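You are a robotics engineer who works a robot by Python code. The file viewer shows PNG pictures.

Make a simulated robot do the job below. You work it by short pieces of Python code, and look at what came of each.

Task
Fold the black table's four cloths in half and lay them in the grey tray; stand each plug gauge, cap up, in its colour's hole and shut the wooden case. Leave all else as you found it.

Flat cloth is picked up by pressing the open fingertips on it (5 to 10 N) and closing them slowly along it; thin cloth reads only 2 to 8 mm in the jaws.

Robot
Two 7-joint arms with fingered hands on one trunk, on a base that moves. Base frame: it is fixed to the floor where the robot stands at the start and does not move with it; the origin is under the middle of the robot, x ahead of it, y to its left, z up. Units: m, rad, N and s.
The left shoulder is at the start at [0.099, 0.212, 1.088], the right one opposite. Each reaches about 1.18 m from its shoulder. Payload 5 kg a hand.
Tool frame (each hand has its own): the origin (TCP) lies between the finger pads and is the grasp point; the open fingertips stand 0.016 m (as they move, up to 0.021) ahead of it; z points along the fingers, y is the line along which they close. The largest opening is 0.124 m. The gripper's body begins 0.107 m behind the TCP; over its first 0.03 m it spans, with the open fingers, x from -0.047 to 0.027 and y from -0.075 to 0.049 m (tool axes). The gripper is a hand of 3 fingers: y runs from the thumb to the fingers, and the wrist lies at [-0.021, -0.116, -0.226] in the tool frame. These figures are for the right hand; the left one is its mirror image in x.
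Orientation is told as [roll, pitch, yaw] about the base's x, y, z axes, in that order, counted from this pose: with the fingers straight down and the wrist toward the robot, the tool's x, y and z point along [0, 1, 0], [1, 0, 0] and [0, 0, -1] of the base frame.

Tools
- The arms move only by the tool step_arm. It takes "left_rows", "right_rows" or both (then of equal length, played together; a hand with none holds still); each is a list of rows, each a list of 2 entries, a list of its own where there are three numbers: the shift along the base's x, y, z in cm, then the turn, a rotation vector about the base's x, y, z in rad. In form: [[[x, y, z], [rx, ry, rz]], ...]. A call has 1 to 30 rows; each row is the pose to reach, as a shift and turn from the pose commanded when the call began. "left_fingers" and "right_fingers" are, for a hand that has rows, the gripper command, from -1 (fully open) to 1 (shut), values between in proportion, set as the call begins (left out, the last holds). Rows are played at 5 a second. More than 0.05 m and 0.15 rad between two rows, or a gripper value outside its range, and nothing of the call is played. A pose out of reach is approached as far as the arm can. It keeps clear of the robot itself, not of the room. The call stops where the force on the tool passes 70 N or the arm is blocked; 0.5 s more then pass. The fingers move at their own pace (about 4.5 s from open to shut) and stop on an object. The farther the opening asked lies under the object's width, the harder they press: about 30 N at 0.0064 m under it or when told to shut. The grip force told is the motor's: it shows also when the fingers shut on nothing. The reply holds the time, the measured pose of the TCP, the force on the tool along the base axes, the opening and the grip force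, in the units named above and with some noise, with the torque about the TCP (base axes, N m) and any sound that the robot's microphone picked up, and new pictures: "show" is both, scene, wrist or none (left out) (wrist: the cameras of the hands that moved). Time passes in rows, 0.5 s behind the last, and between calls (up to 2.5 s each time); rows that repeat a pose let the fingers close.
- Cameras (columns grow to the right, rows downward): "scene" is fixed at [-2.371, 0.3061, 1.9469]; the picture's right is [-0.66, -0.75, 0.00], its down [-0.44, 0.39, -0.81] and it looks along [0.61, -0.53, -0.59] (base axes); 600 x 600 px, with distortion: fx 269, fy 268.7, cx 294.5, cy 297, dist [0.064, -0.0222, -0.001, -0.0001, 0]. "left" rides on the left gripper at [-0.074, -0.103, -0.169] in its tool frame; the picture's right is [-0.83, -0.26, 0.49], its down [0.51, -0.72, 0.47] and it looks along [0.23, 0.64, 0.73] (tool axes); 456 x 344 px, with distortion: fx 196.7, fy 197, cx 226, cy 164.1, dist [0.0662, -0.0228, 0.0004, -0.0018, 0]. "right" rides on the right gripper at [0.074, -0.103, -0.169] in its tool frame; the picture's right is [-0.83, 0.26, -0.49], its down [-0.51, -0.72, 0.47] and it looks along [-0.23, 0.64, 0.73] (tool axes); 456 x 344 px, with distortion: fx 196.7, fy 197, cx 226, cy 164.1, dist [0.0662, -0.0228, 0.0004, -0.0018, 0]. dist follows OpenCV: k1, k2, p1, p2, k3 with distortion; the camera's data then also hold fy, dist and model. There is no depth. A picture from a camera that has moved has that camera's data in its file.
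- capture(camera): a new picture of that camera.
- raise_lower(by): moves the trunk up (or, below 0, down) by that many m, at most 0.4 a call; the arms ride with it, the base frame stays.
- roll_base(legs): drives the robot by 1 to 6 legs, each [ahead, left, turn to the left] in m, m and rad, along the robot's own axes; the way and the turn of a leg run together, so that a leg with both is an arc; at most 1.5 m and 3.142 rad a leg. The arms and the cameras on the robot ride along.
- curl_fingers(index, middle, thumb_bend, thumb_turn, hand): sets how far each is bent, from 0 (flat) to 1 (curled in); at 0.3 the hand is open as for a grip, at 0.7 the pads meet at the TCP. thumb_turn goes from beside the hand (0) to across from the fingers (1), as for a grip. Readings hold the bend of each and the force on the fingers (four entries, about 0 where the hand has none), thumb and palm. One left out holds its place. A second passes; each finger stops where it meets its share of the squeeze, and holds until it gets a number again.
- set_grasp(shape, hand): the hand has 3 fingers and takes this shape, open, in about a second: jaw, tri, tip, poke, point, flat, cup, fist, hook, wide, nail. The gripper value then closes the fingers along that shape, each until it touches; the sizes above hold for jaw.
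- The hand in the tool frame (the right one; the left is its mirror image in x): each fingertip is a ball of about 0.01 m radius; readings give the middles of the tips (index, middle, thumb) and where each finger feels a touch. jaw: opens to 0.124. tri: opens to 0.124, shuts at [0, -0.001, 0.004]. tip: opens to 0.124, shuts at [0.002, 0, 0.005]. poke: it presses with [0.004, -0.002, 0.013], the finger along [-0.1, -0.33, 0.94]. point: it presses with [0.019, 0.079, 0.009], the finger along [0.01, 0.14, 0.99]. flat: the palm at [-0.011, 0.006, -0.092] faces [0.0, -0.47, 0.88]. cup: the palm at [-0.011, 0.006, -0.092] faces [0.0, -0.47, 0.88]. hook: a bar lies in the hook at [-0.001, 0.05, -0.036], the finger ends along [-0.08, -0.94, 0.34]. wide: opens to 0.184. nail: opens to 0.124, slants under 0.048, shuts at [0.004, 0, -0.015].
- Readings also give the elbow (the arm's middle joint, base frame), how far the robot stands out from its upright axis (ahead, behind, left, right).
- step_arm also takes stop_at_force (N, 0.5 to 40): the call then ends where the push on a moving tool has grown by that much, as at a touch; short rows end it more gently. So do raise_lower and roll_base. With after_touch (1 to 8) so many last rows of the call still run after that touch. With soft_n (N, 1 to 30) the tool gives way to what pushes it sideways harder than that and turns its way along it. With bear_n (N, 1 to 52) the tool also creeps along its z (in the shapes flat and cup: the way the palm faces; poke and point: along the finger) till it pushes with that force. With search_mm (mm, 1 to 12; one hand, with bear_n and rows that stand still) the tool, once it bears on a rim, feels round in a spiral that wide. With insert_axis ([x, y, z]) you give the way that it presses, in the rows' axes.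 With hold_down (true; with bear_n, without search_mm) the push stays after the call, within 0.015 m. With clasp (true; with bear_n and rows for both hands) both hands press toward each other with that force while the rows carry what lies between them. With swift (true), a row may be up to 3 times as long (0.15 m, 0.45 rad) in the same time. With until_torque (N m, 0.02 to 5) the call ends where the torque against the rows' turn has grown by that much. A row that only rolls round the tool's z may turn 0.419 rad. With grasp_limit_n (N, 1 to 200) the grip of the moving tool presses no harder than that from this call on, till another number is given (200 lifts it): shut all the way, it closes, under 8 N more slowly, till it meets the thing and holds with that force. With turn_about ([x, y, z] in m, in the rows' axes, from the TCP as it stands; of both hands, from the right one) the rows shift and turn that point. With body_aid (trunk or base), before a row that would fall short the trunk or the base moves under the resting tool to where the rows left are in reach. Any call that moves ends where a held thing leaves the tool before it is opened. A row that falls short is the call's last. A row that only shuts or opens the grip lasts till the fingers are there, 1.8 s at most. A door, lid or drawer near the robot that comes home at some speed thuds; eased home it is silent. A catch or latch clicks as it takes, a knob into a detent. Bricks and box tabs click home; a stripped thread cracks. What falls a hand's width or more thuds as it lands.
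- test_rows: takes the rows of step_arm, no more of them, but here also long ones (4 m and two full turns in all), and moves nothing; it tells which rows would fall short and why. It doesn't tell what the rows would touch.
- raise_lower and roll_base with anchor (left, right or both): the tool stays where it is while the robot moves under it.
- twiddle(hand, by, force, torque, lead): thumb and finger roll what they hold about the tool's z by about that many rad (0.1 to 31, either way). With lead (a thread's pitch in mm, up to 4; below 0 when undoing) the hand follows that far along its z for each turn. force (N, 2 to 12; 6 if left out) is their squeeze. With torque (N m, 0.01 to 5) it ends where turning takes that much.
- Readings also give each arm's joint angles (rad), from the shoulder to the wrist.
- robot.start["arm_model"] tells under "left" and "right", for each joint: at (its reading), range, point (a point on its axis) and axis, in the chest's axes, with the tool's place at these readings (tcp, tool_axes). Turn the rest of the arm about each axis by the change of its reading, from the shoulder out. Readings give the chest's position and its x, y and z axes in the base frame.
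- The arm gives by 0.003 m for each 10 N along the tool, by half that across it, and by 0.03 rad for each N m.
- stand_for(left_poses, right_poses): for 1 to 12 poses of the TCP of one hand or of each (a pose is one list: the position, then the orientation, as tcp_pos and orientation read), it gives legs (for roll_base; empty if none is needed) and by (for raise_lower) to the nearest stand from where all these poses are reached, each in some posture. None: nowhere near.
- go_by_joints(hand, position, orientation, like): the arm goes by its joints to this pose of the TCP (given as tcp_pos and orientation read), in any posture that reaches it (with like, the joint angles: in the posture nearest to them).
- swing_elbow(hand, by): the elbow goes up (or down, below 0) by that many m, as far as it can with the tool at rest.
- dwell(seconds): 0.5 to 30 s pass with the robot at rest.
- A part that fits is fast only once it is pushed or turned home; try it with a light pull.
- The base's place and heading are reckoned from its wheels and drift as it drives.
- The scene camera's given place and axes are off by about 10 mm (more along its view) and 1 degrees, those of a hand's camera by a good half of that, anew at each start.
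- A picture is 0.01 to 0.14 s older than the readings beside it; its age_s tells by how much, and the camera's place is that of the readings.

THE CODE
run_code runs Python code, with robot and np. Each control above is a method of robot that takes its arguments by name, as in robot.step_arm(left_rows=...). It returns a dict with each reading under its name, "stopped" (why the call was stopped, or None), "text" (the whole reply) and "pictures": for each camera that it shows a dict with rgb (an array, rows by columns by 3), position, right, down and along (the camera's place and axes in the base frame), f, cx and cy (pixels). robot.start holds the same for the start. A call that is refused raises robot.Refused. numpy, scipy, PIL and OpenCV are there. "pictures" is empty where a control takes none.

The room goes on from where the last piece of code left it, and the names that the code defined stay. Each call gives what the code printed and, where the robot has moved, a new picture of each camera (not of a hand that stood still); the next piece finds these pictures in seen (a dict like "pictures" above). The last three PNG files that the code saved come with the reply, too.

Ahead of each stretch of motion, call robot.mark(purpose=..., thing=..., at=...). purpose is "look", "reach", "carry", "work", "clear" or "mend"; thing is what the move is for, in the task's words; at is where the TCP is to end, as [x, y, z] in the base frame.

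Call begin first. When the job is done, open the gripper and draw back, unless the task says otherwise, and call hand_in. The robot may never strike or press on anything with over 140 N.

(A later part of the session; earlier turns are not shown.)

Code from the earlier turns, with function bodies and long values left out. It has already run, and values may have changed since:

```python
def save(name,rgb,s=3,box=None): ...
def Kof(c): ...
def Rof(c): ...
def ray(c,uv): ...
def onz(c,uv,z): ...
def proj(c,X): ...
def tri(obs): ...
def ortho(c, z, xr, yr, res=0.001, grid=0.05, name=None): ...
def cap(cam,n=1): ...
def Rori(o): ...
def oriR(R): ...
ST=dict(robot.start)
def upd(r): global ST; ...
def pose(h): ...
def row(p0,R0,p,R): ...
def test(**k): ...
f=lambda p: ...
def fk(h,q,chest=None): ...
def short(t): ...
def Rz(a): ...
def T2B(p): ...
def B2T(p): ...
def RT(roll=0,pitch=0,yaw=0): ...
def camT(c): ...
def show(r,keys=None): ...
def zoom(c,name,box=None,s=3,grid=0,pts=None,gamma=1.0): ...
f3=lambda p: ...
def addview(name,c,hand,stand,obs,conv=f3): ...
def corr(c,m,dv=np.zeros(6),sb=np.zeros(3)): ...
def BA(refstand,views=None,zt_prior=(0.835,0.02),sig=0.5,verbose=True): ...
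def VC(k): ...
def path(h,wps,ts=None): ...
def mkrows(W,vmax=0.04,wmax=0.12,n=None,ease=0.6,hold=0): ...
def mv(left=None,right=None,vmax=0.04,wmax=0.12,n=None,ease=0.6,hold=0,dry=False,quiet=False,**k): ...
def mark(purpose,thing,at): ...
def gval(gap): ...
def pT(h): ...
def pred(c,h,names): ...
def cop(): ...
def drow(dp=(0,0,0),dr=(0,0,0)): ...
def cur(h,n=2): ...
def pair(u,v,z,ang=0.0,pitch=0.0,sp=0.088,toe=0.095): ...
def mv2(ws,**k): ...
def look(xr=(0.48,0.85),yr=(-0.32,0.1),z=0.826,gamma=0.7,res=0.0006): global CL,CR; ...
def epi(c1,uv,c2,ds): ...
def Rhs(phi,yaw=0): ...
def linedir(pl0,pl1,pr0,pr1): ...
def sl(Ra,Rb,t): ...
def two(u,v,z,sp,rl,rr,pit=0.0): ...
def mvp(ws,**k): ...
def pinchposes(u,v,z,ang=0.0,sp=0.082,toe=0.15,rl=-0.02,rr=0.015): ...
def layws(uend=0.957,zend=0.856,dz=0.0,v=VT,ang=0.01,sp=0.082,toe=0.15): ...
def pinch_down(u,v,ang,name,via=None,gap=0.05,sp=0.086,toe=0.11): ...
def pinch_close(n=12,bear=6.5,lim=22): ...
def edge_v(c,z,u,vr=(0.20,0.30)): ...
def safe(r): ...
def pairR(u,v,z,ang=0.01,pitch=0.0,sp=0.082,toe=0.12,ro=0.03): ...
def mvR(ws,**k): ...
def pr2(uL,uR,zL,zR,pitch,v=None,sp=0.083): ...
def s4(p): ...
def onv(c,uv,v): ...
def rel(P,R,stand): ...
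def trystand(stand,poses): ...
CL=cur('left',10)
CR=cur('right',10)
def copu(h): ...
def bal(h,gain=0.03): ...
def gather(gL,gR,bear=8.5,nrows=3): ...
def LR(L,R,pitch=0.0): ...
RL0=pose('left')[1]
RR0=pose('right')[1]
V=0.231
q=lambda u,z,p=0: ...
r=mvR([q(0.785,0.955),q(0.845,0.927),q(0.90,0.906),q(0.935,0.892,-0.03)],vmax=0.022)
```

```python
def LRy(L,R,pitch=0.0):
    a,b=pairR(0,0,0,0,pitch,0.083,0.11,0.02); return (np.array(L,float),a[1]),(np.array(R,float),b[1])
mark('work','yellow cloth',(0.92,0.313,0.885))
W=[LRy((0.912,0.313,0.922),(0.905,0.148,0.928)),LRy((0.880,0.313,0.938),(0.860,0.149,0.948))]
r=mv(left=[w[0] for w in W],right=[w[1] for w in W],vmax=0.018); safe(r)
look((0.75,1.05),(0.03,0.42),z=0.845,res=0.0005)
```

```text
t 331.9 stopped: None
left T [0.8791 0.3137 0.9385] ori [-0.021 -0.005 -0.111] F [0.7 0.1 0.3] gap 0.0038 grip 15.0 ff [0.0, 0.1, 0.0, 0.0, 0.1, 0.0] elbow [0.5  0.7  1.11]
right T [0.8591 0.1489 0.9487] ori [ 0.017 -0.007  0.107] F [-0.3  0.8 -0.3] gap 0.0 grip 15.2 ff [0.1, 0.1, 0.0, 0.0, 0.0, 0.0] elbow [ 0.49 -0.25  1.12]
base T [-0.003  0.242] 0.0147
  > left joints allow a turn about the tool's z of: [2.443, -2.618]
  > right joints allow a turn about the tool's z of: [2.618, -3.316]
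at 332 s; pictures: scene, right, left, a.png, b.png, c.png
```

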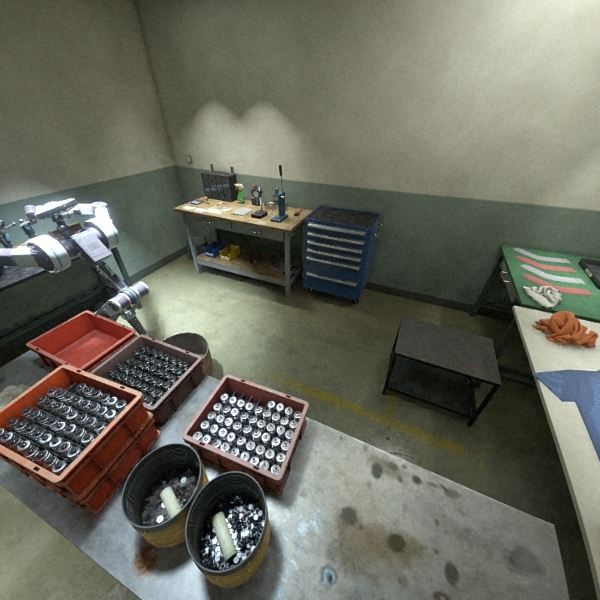

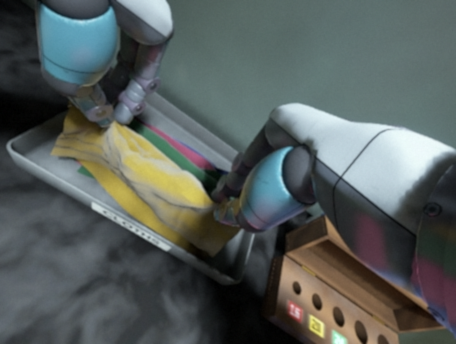

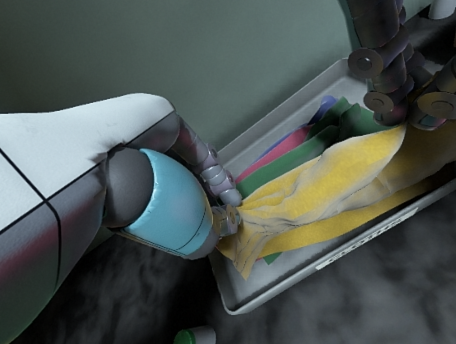

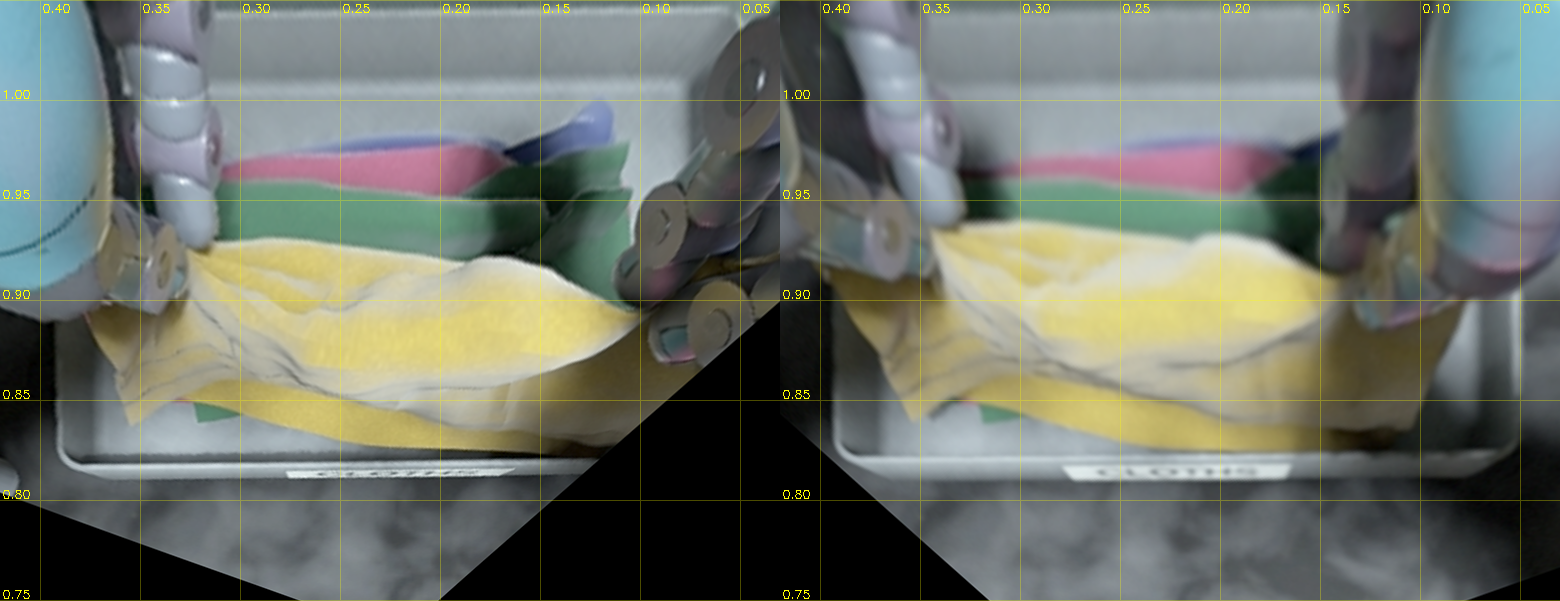

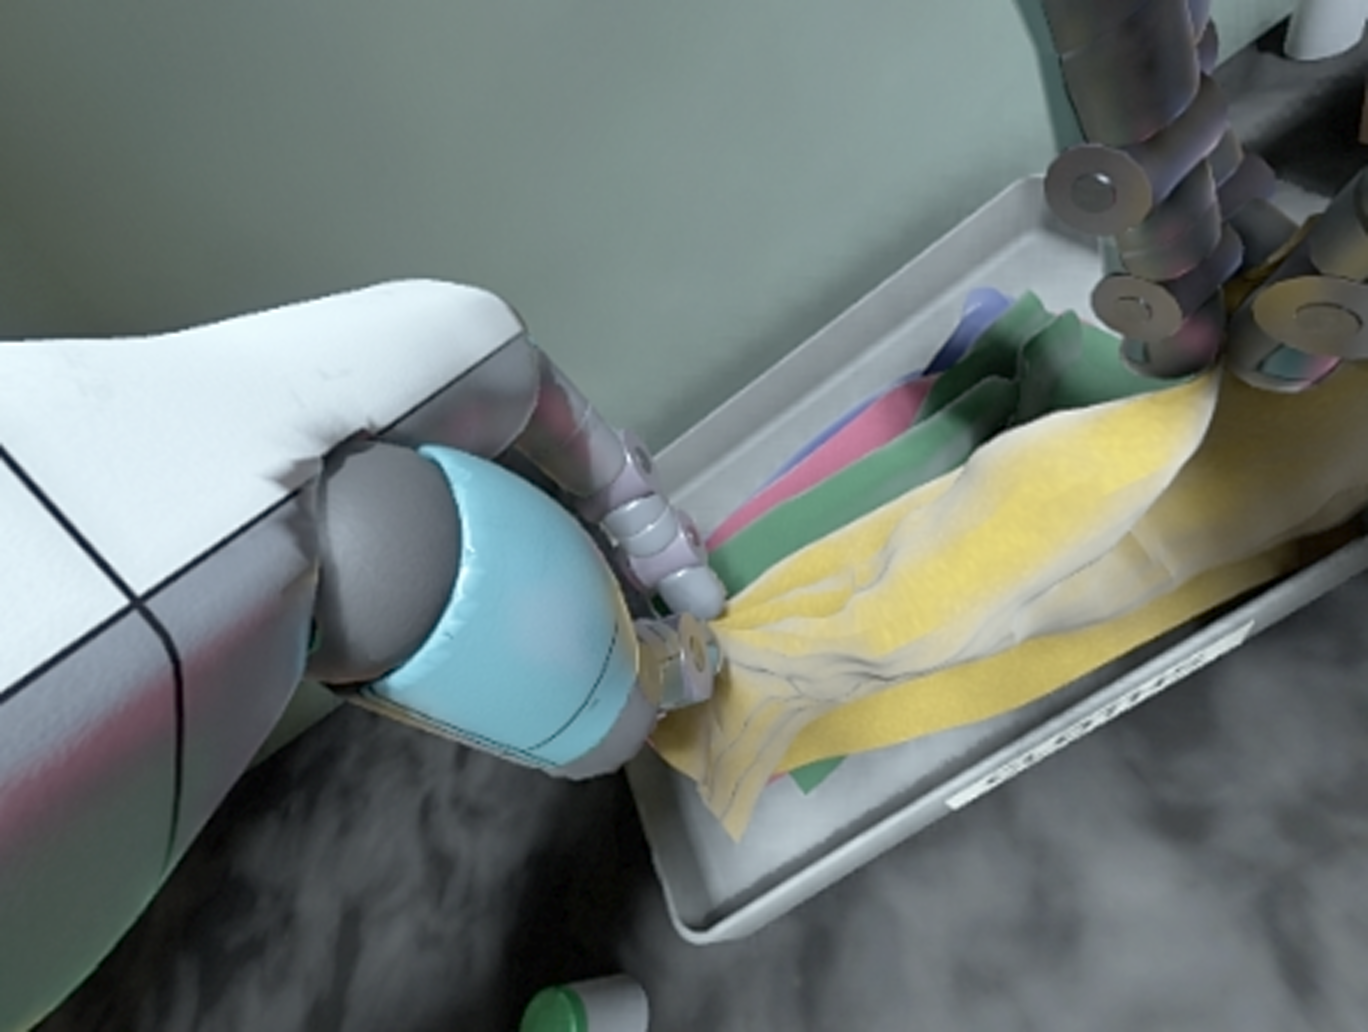

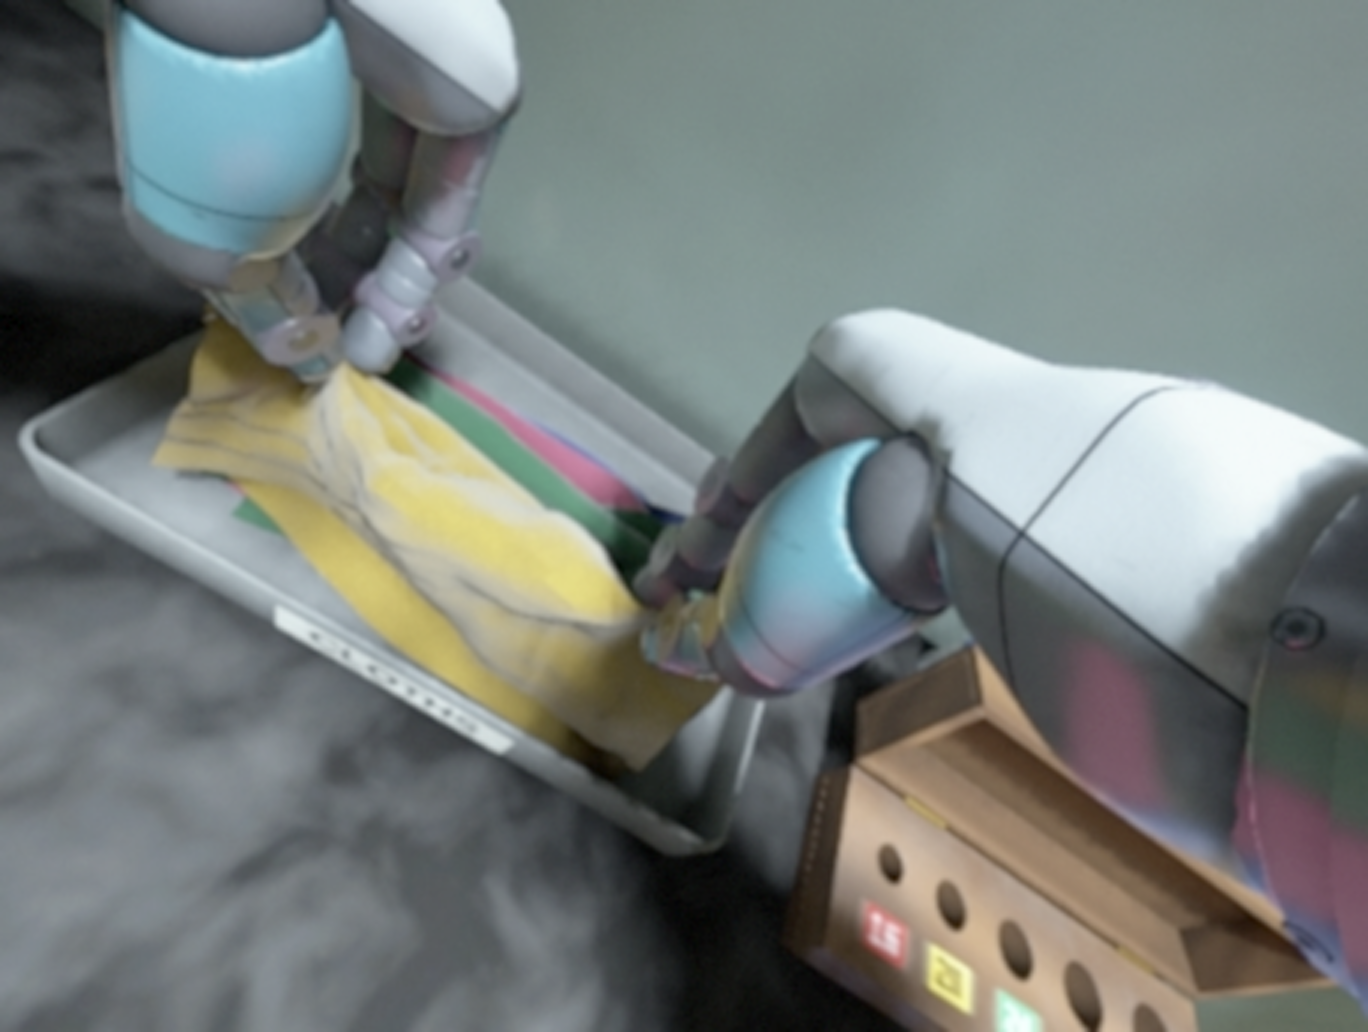

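```python
W=[LRy((0.882,0.313,0.918),(0.863,0.149,0.925)),LRy((0.902,0.313,0.898),(0.888,0.148,0.903),-0.02),LRy((0.920,0.313,0.884),(0.912,0.147,0.886),-0.04)]
r=mv(left=[w[0] for w in W],right=[w[1] for w in W],vmax=0.016); safe(r)
look((0.75,1.05),(0.03,0.42),z=0.845,res=0.0005)
```

```text
t 334.3 stopped: None
left T [0.9196 0.3125 0.8834] ori [-0.015 -0.037 -0.113] F [0.1 0.4 0.2] gap 0.0038 grip 15.1 ff [0.1, 0.1, 0.0, 0.0, 0.1, 0.0] elbow [0.51 0.69 1.08]
right T [0.9132 0.1464 0.8862] ori [ 0.012 -0.038  0.109] F [0.1 0.6 0. ] gap 0.0 grip 14.8 ff [0.0, 0.0, 0.0, 0.1, 0.1, 0.1] elbow [ 0.51 -0.23  1.09]
base T [-0.003  0.242] 0.0147
  > left joints allow a turn about the tool's z of: [2.269, -2.443]
  > right joints allow a turn about the tool's z of: [2.618, -2.443]
at 334 s; pictures: scene, right, left, a.png, b.png, c.png
```

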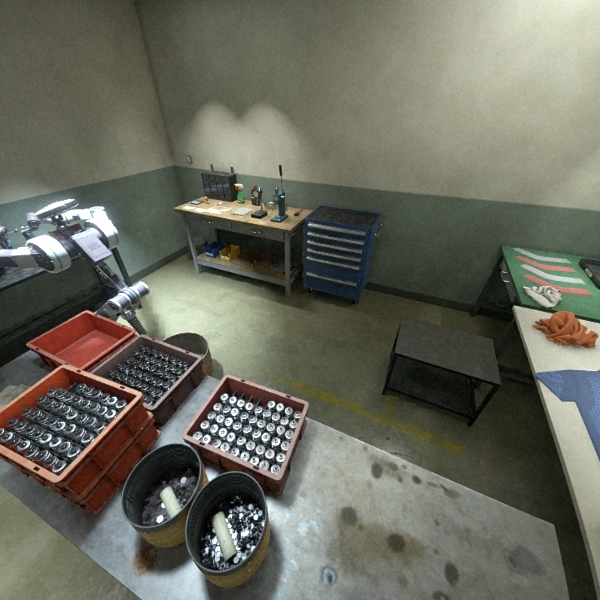

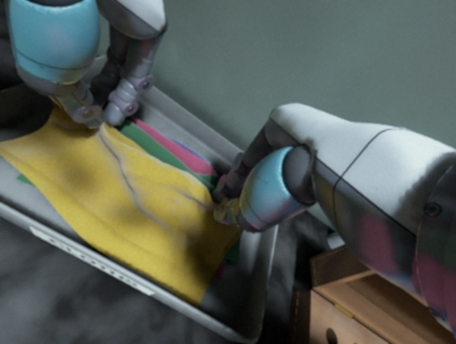

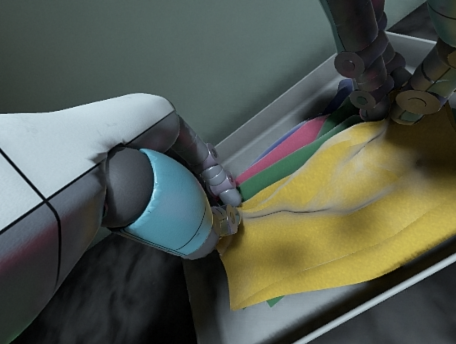

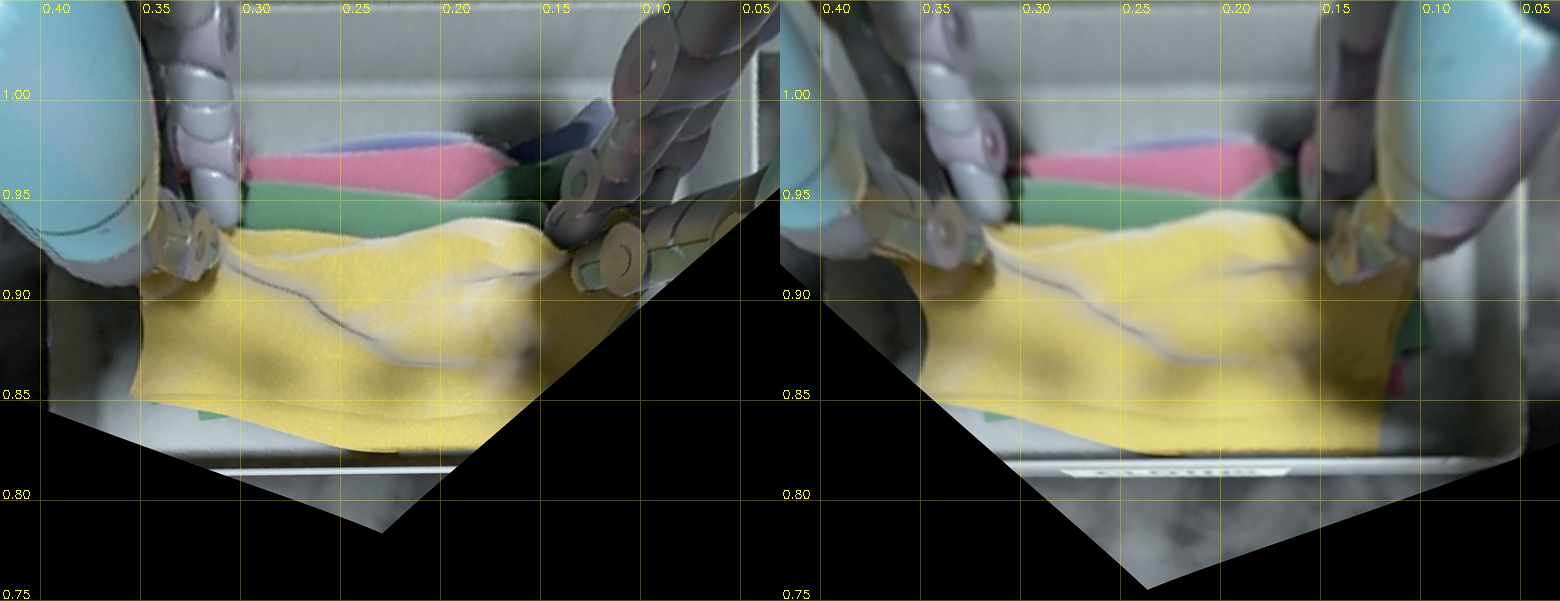

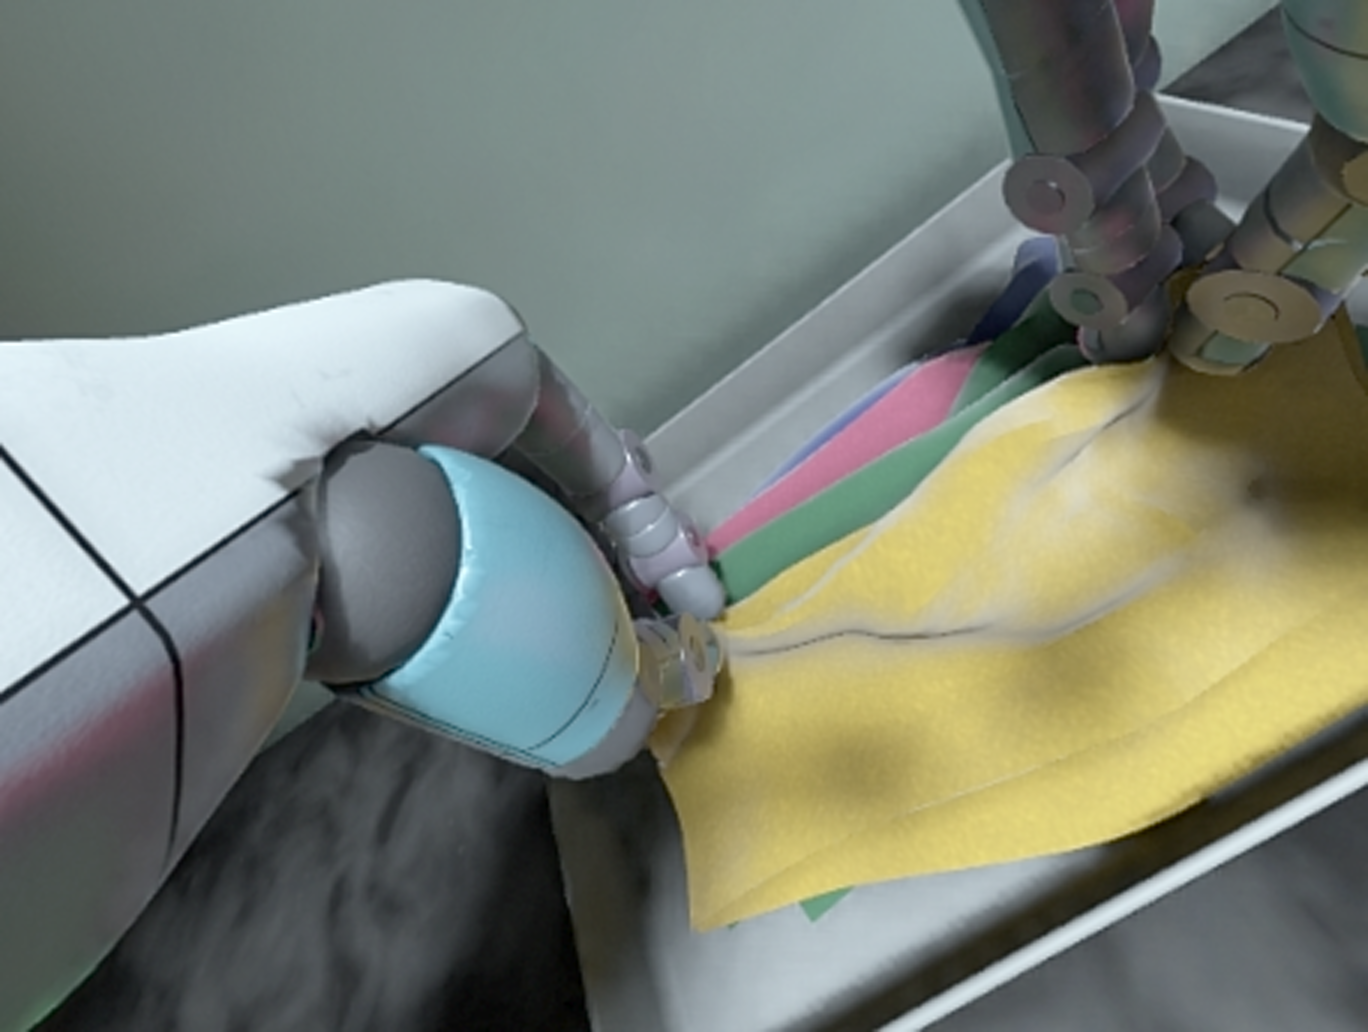

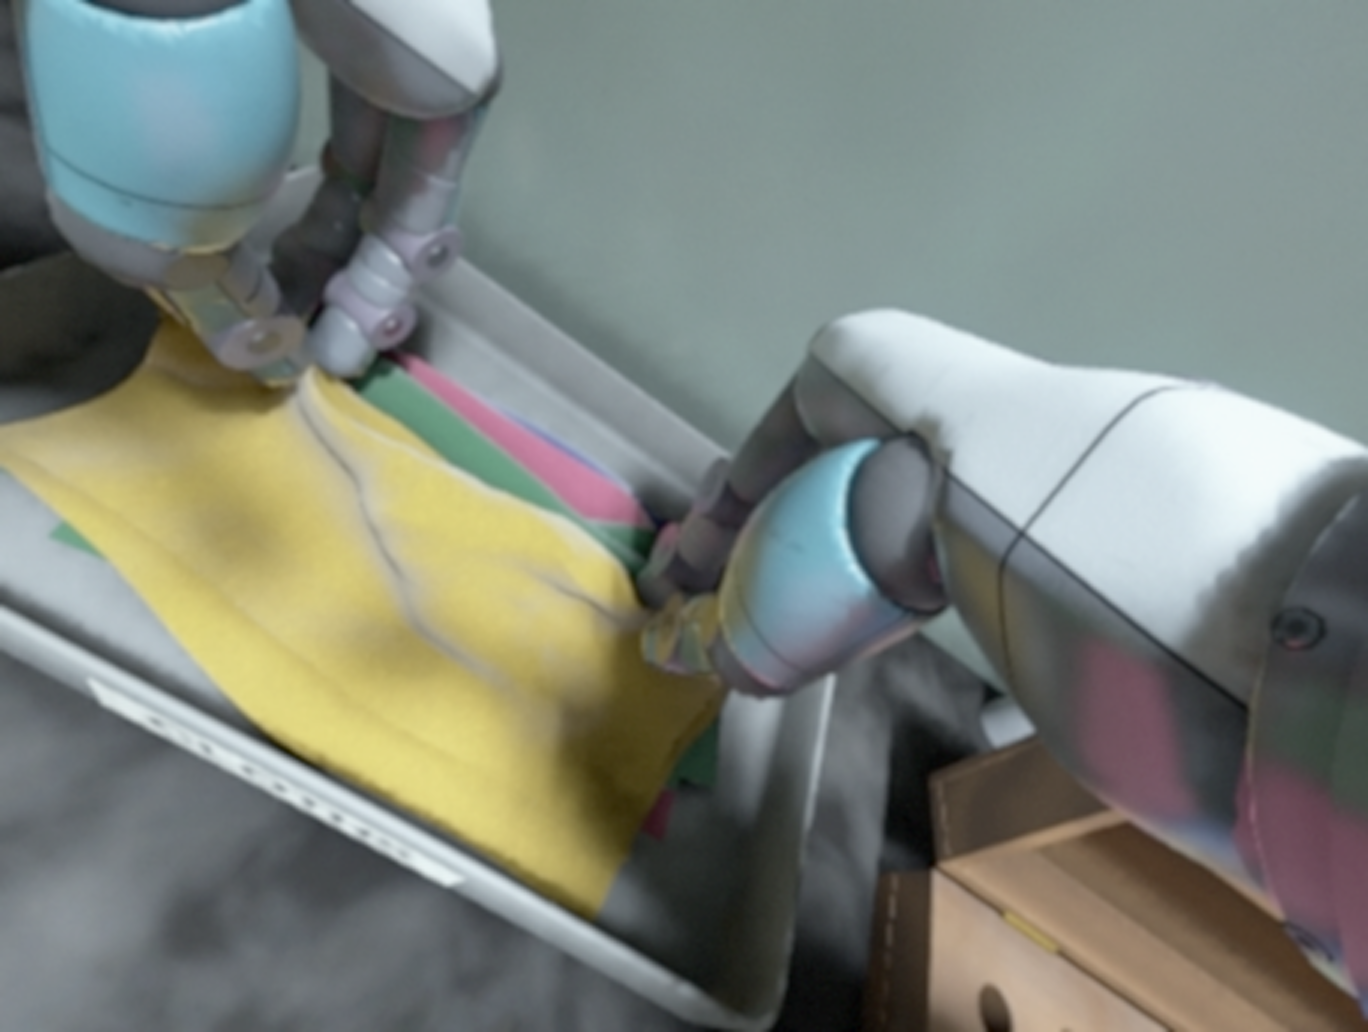

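```python
mark('work','yellow cloth',(0.934,0.313,0.876))
W=[LRy((0.934,0.313,0.876),(0.926,0.146,0.877),-0.08)]
r=mv(left=[w[0] for w in W],right=[w[1] for w in W],n=5,left_fingers=gval(0.03),right_fingers=gval(0.03))
look((0.75,1.05),(0.03,0.42),z=0.845,res=0.0005)
```

```text
t 335.8 stopped: None
left T [0.9346 0.3135 0.8759] ori [-0.012 -0.082 -0.11 ] F [0.3 0.2 0.1] gap 0.0298 grip 0.0 ff [0.1, 0.0, 0.0, 0.0, 0.0, 0.1] elbow [0.51 0.69 1.08]
right T [0.926  0.1465 0.8766] ori [ 0.016 -0.081  0.11 ] F [-0.1  0.4  0. ] gap 0.0298 grip 0.0 ff [0.1, 0.1, 0.0, 0.1, 0.0, 0.0] elbow [ 0.51 -0.23  1.08]
base T [-0.003  0.242] 0.0147
  > left joints allow a turn about the tool's z of: [2.269, -2.443]
  > right joints allow a turn about the tool's z of: [2.618, -2.443]
at 336 s; pictures: scene, right, left, a.png, b.png, c.png
```

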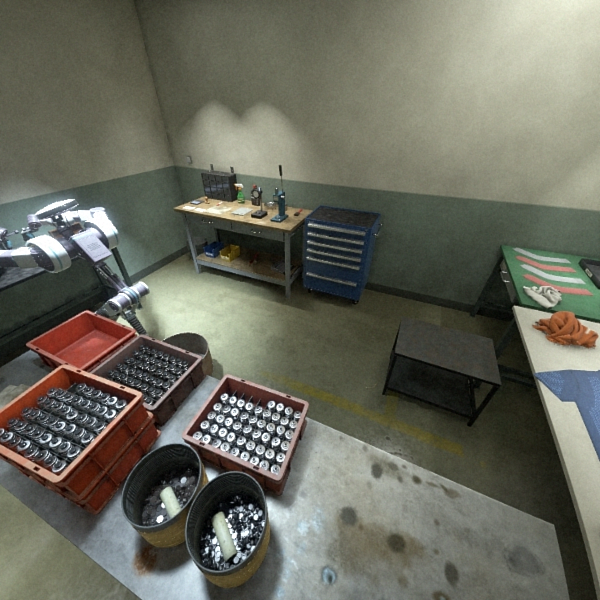

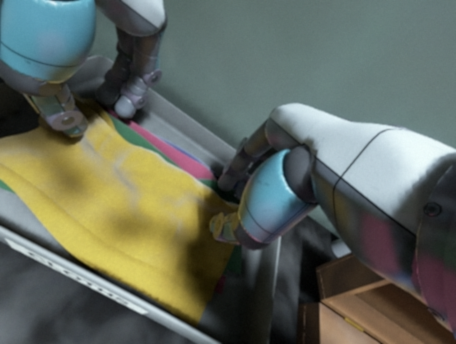

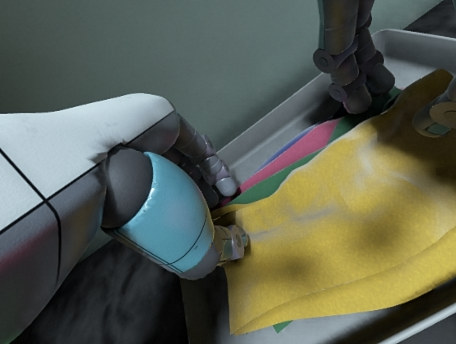

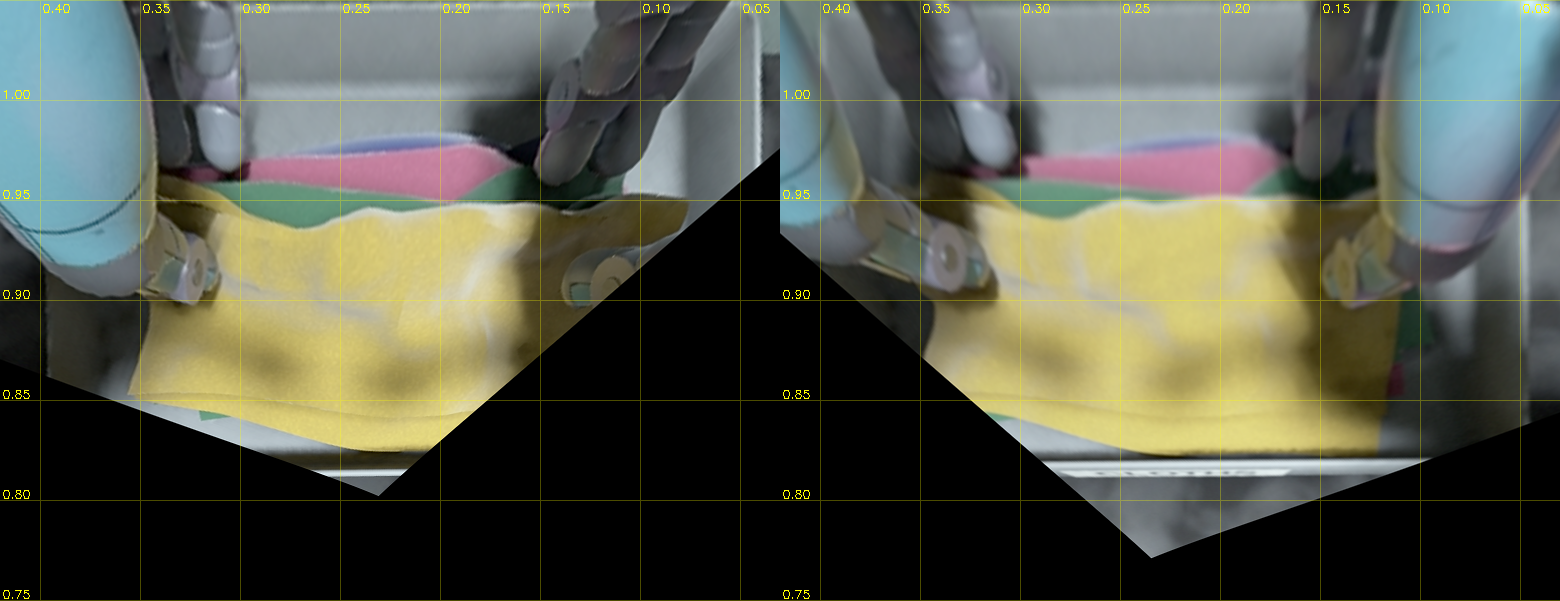

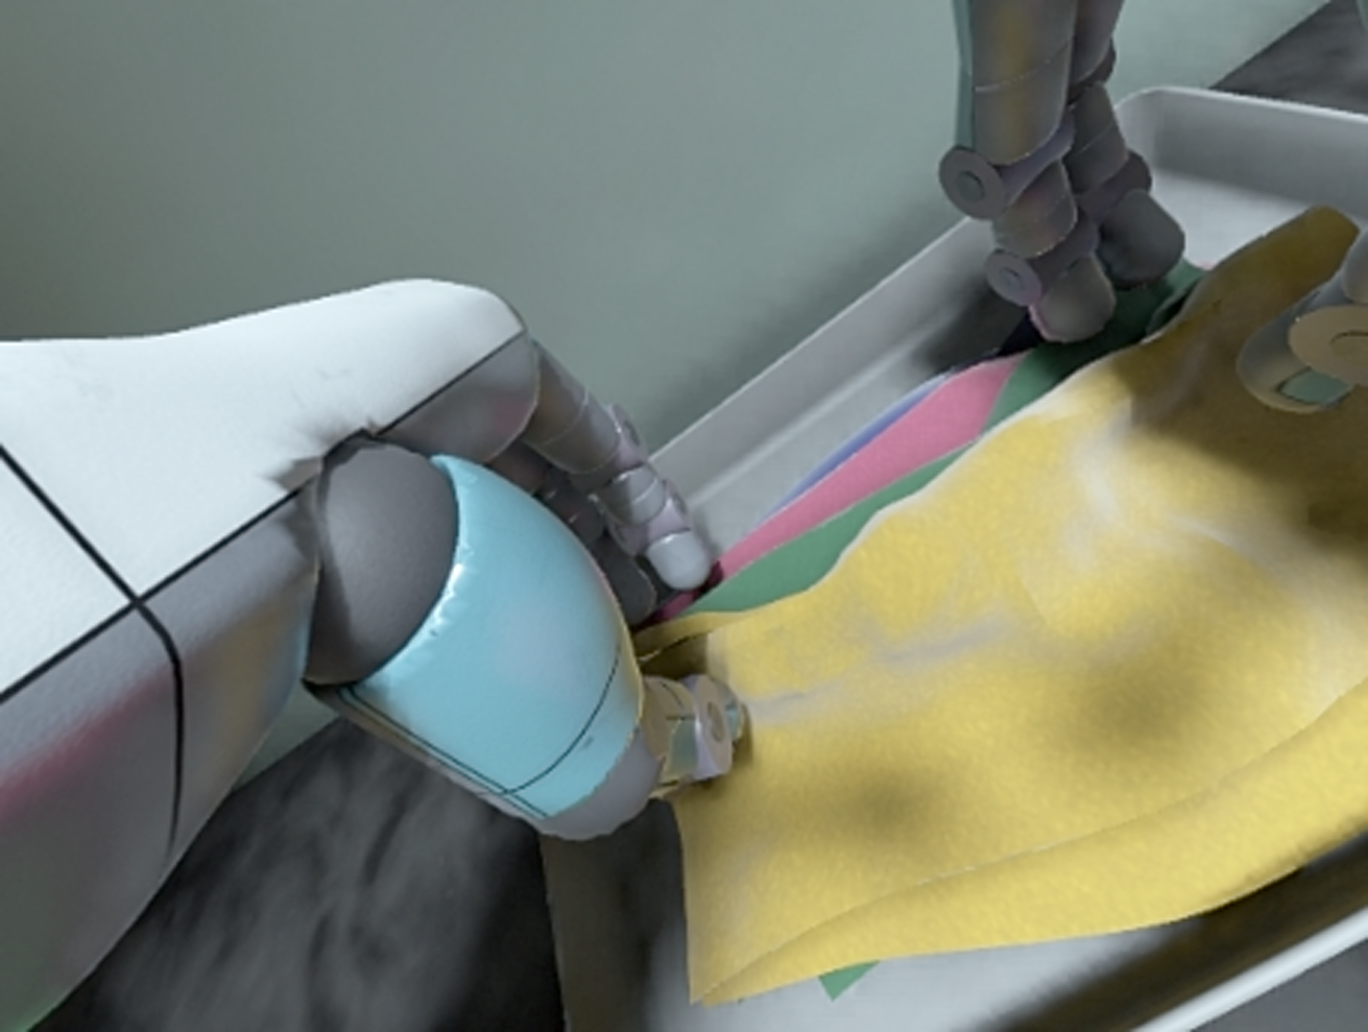

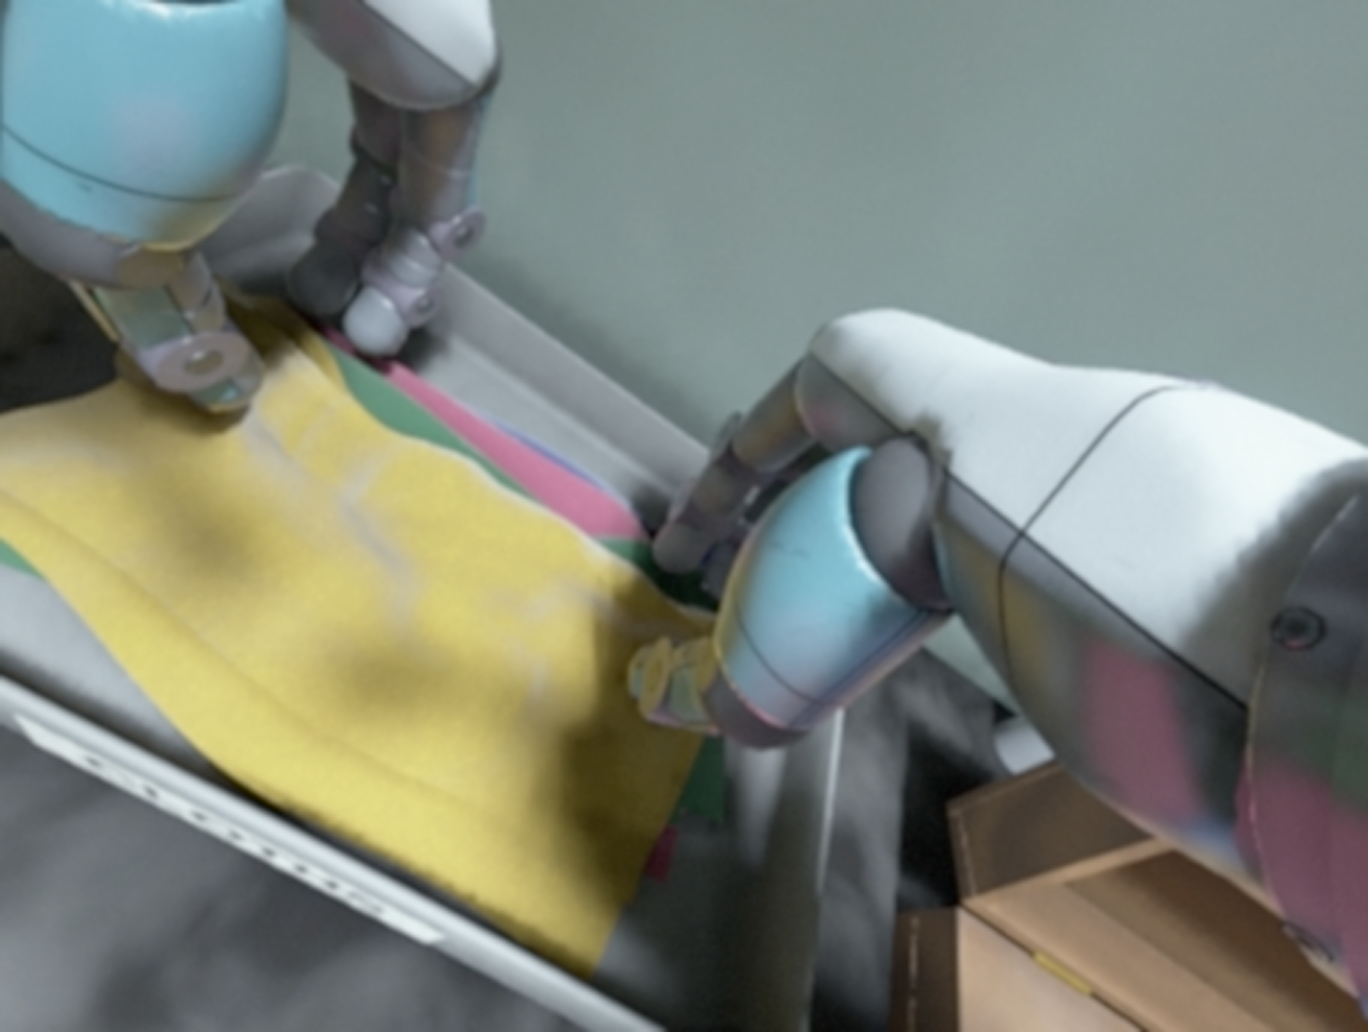

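```python
mark('work','yellow cloth',(0.972,0.315,0.871))
a1=LRy((0.953,0.316,0.870),(0.926,0.146,0.886),-0.13); a2=LRy((0.973,0.316,0.870),(0.922,0.142,0.90),-0.16); a3=LRy((0.968,0.316,0.90),(0.91,0.135,0.93),-0.14)
r=mv(left=[w[0] for w in (a1,a2,a3)],right=[w[1] for w in (a1,a2,a3)],vmax=0.018,left_fingers=gval(0.026),right_fingers=gval(0.03),quiet=True)
mark('clear','yellow cloth',(0.88,0.33,0.99))
a4=LRy((0.88,0.33,0.99),(0.87,0.115,1.0),-0.05)
r=mv(left=[a4[0]],right=[a4[1]],vmax=0.035)
look((0.75,1.05),(0.03,0.42),z=0.845,res=0.0005)
print(r['text'])
```

```text
t 339.3 stopped: None
left T [0.8803 0.3295 0.9909] ori [-0.011 -0.045 -0.11 ] F [0.1 0.  0.3] gap 0.0269 grip 0.0 ff [0.0, 0.1, 0.0, 0.0, 0.0, 0.1] elbow [0.49 0.71 1.14]
right T [0.8703 0.1149 0.9993] ori [ 0.009 -0.056  0.109] F [ 0.2  0.8 -0.3] gap 0.0298 grip 0.1 ff [0.1, 0.0, 0.1, 0.1, 0.1, 0.0] elbow [ 0.48 -0.27  1.14]
base T [-0.003  0.242] 0.0147
  > left joints allow a turn about the tool's z of: [2.443, -2.618]
  > right joints allow a turn about the tool's z of: [2.618, -3.142]
t: 339.3
left_tcp_pos: [0.6586, 0.6707, 0.9909]
left_orientation: [-0.011, -0.045, 0.326]
left_ft_force: [0.1, 0.1, 0.3]
left_moment: [-0.01, 0.05, -0.01]
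left_finger_gap: 0.0269
left_gripper_force: 0.0
left_shape: jaw
left_bend: [0.62, 0.61, 0.61, 1.0]
left_finger forces: [0.0, 0.1, 0.0, 0.0, 0.0, 0.1]
left_fingertips: [[-0.0083, 0.0231, 0.0054], [0.0158, 0.023, 0.0051], [-0.0006, -0.0238, 0.0032]]
left_joint angles: [2.318, 0.644, -1.473, 1.642, 1.14, -1.288, 0.929]
left_elbow: [0.144, 0.8551, 1.1369]
right_tcp_pos: [0.7402, 0.4719, 0.9993]
right_orientation: [0.009, -0.056, 0.545]
right_ft_force: [-0.1, 0.8, -0.3]
right_moment: [-0.1, -0.04, -0.06]
right_finger_gap: 0.0298
right_gripper_force: 0.1
right_shape: jaw
right_bend: [0.6, 0.6, 0.6, 1.0]
right_finger forces: [0.1, 0.0, 0.1, 0.1, 0.1, 0.0]
right_fingertips: [[0.008, 0.0242, 0.0047], [-0.0155, 0.0249, 0.0052], [-0.0002, -0.0259, 0.0025]]
right_joint angles: [2.334, 0.744, -1.477, 1.703, 1.154, -1.283, 0.916]
right_elbow: [0.5439, -0.039, 1.139]
left joints allow a turn about the tool's z of: [2.443, -2.618]
right joints allow a turn about the tool's z of: [2.618, -3.142]
trunk travel left (down, up): [-0.275, 0.289]
robot x, y, heading: [-0.105, 0.2179, 0.451]
stands out: [0.95, 0.3, 0.55, 0.59]
chest position: [-0.0273, 0.2506, 1.0982]
chest axes: [[0.7274, 0.3503, -0.5901], [-0.4339, 0.901, 0.0], [0.5317, 0.256, 0.8073]]
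at 339 s; pictures: scene, right, left, a.png, b.png, c.png
```

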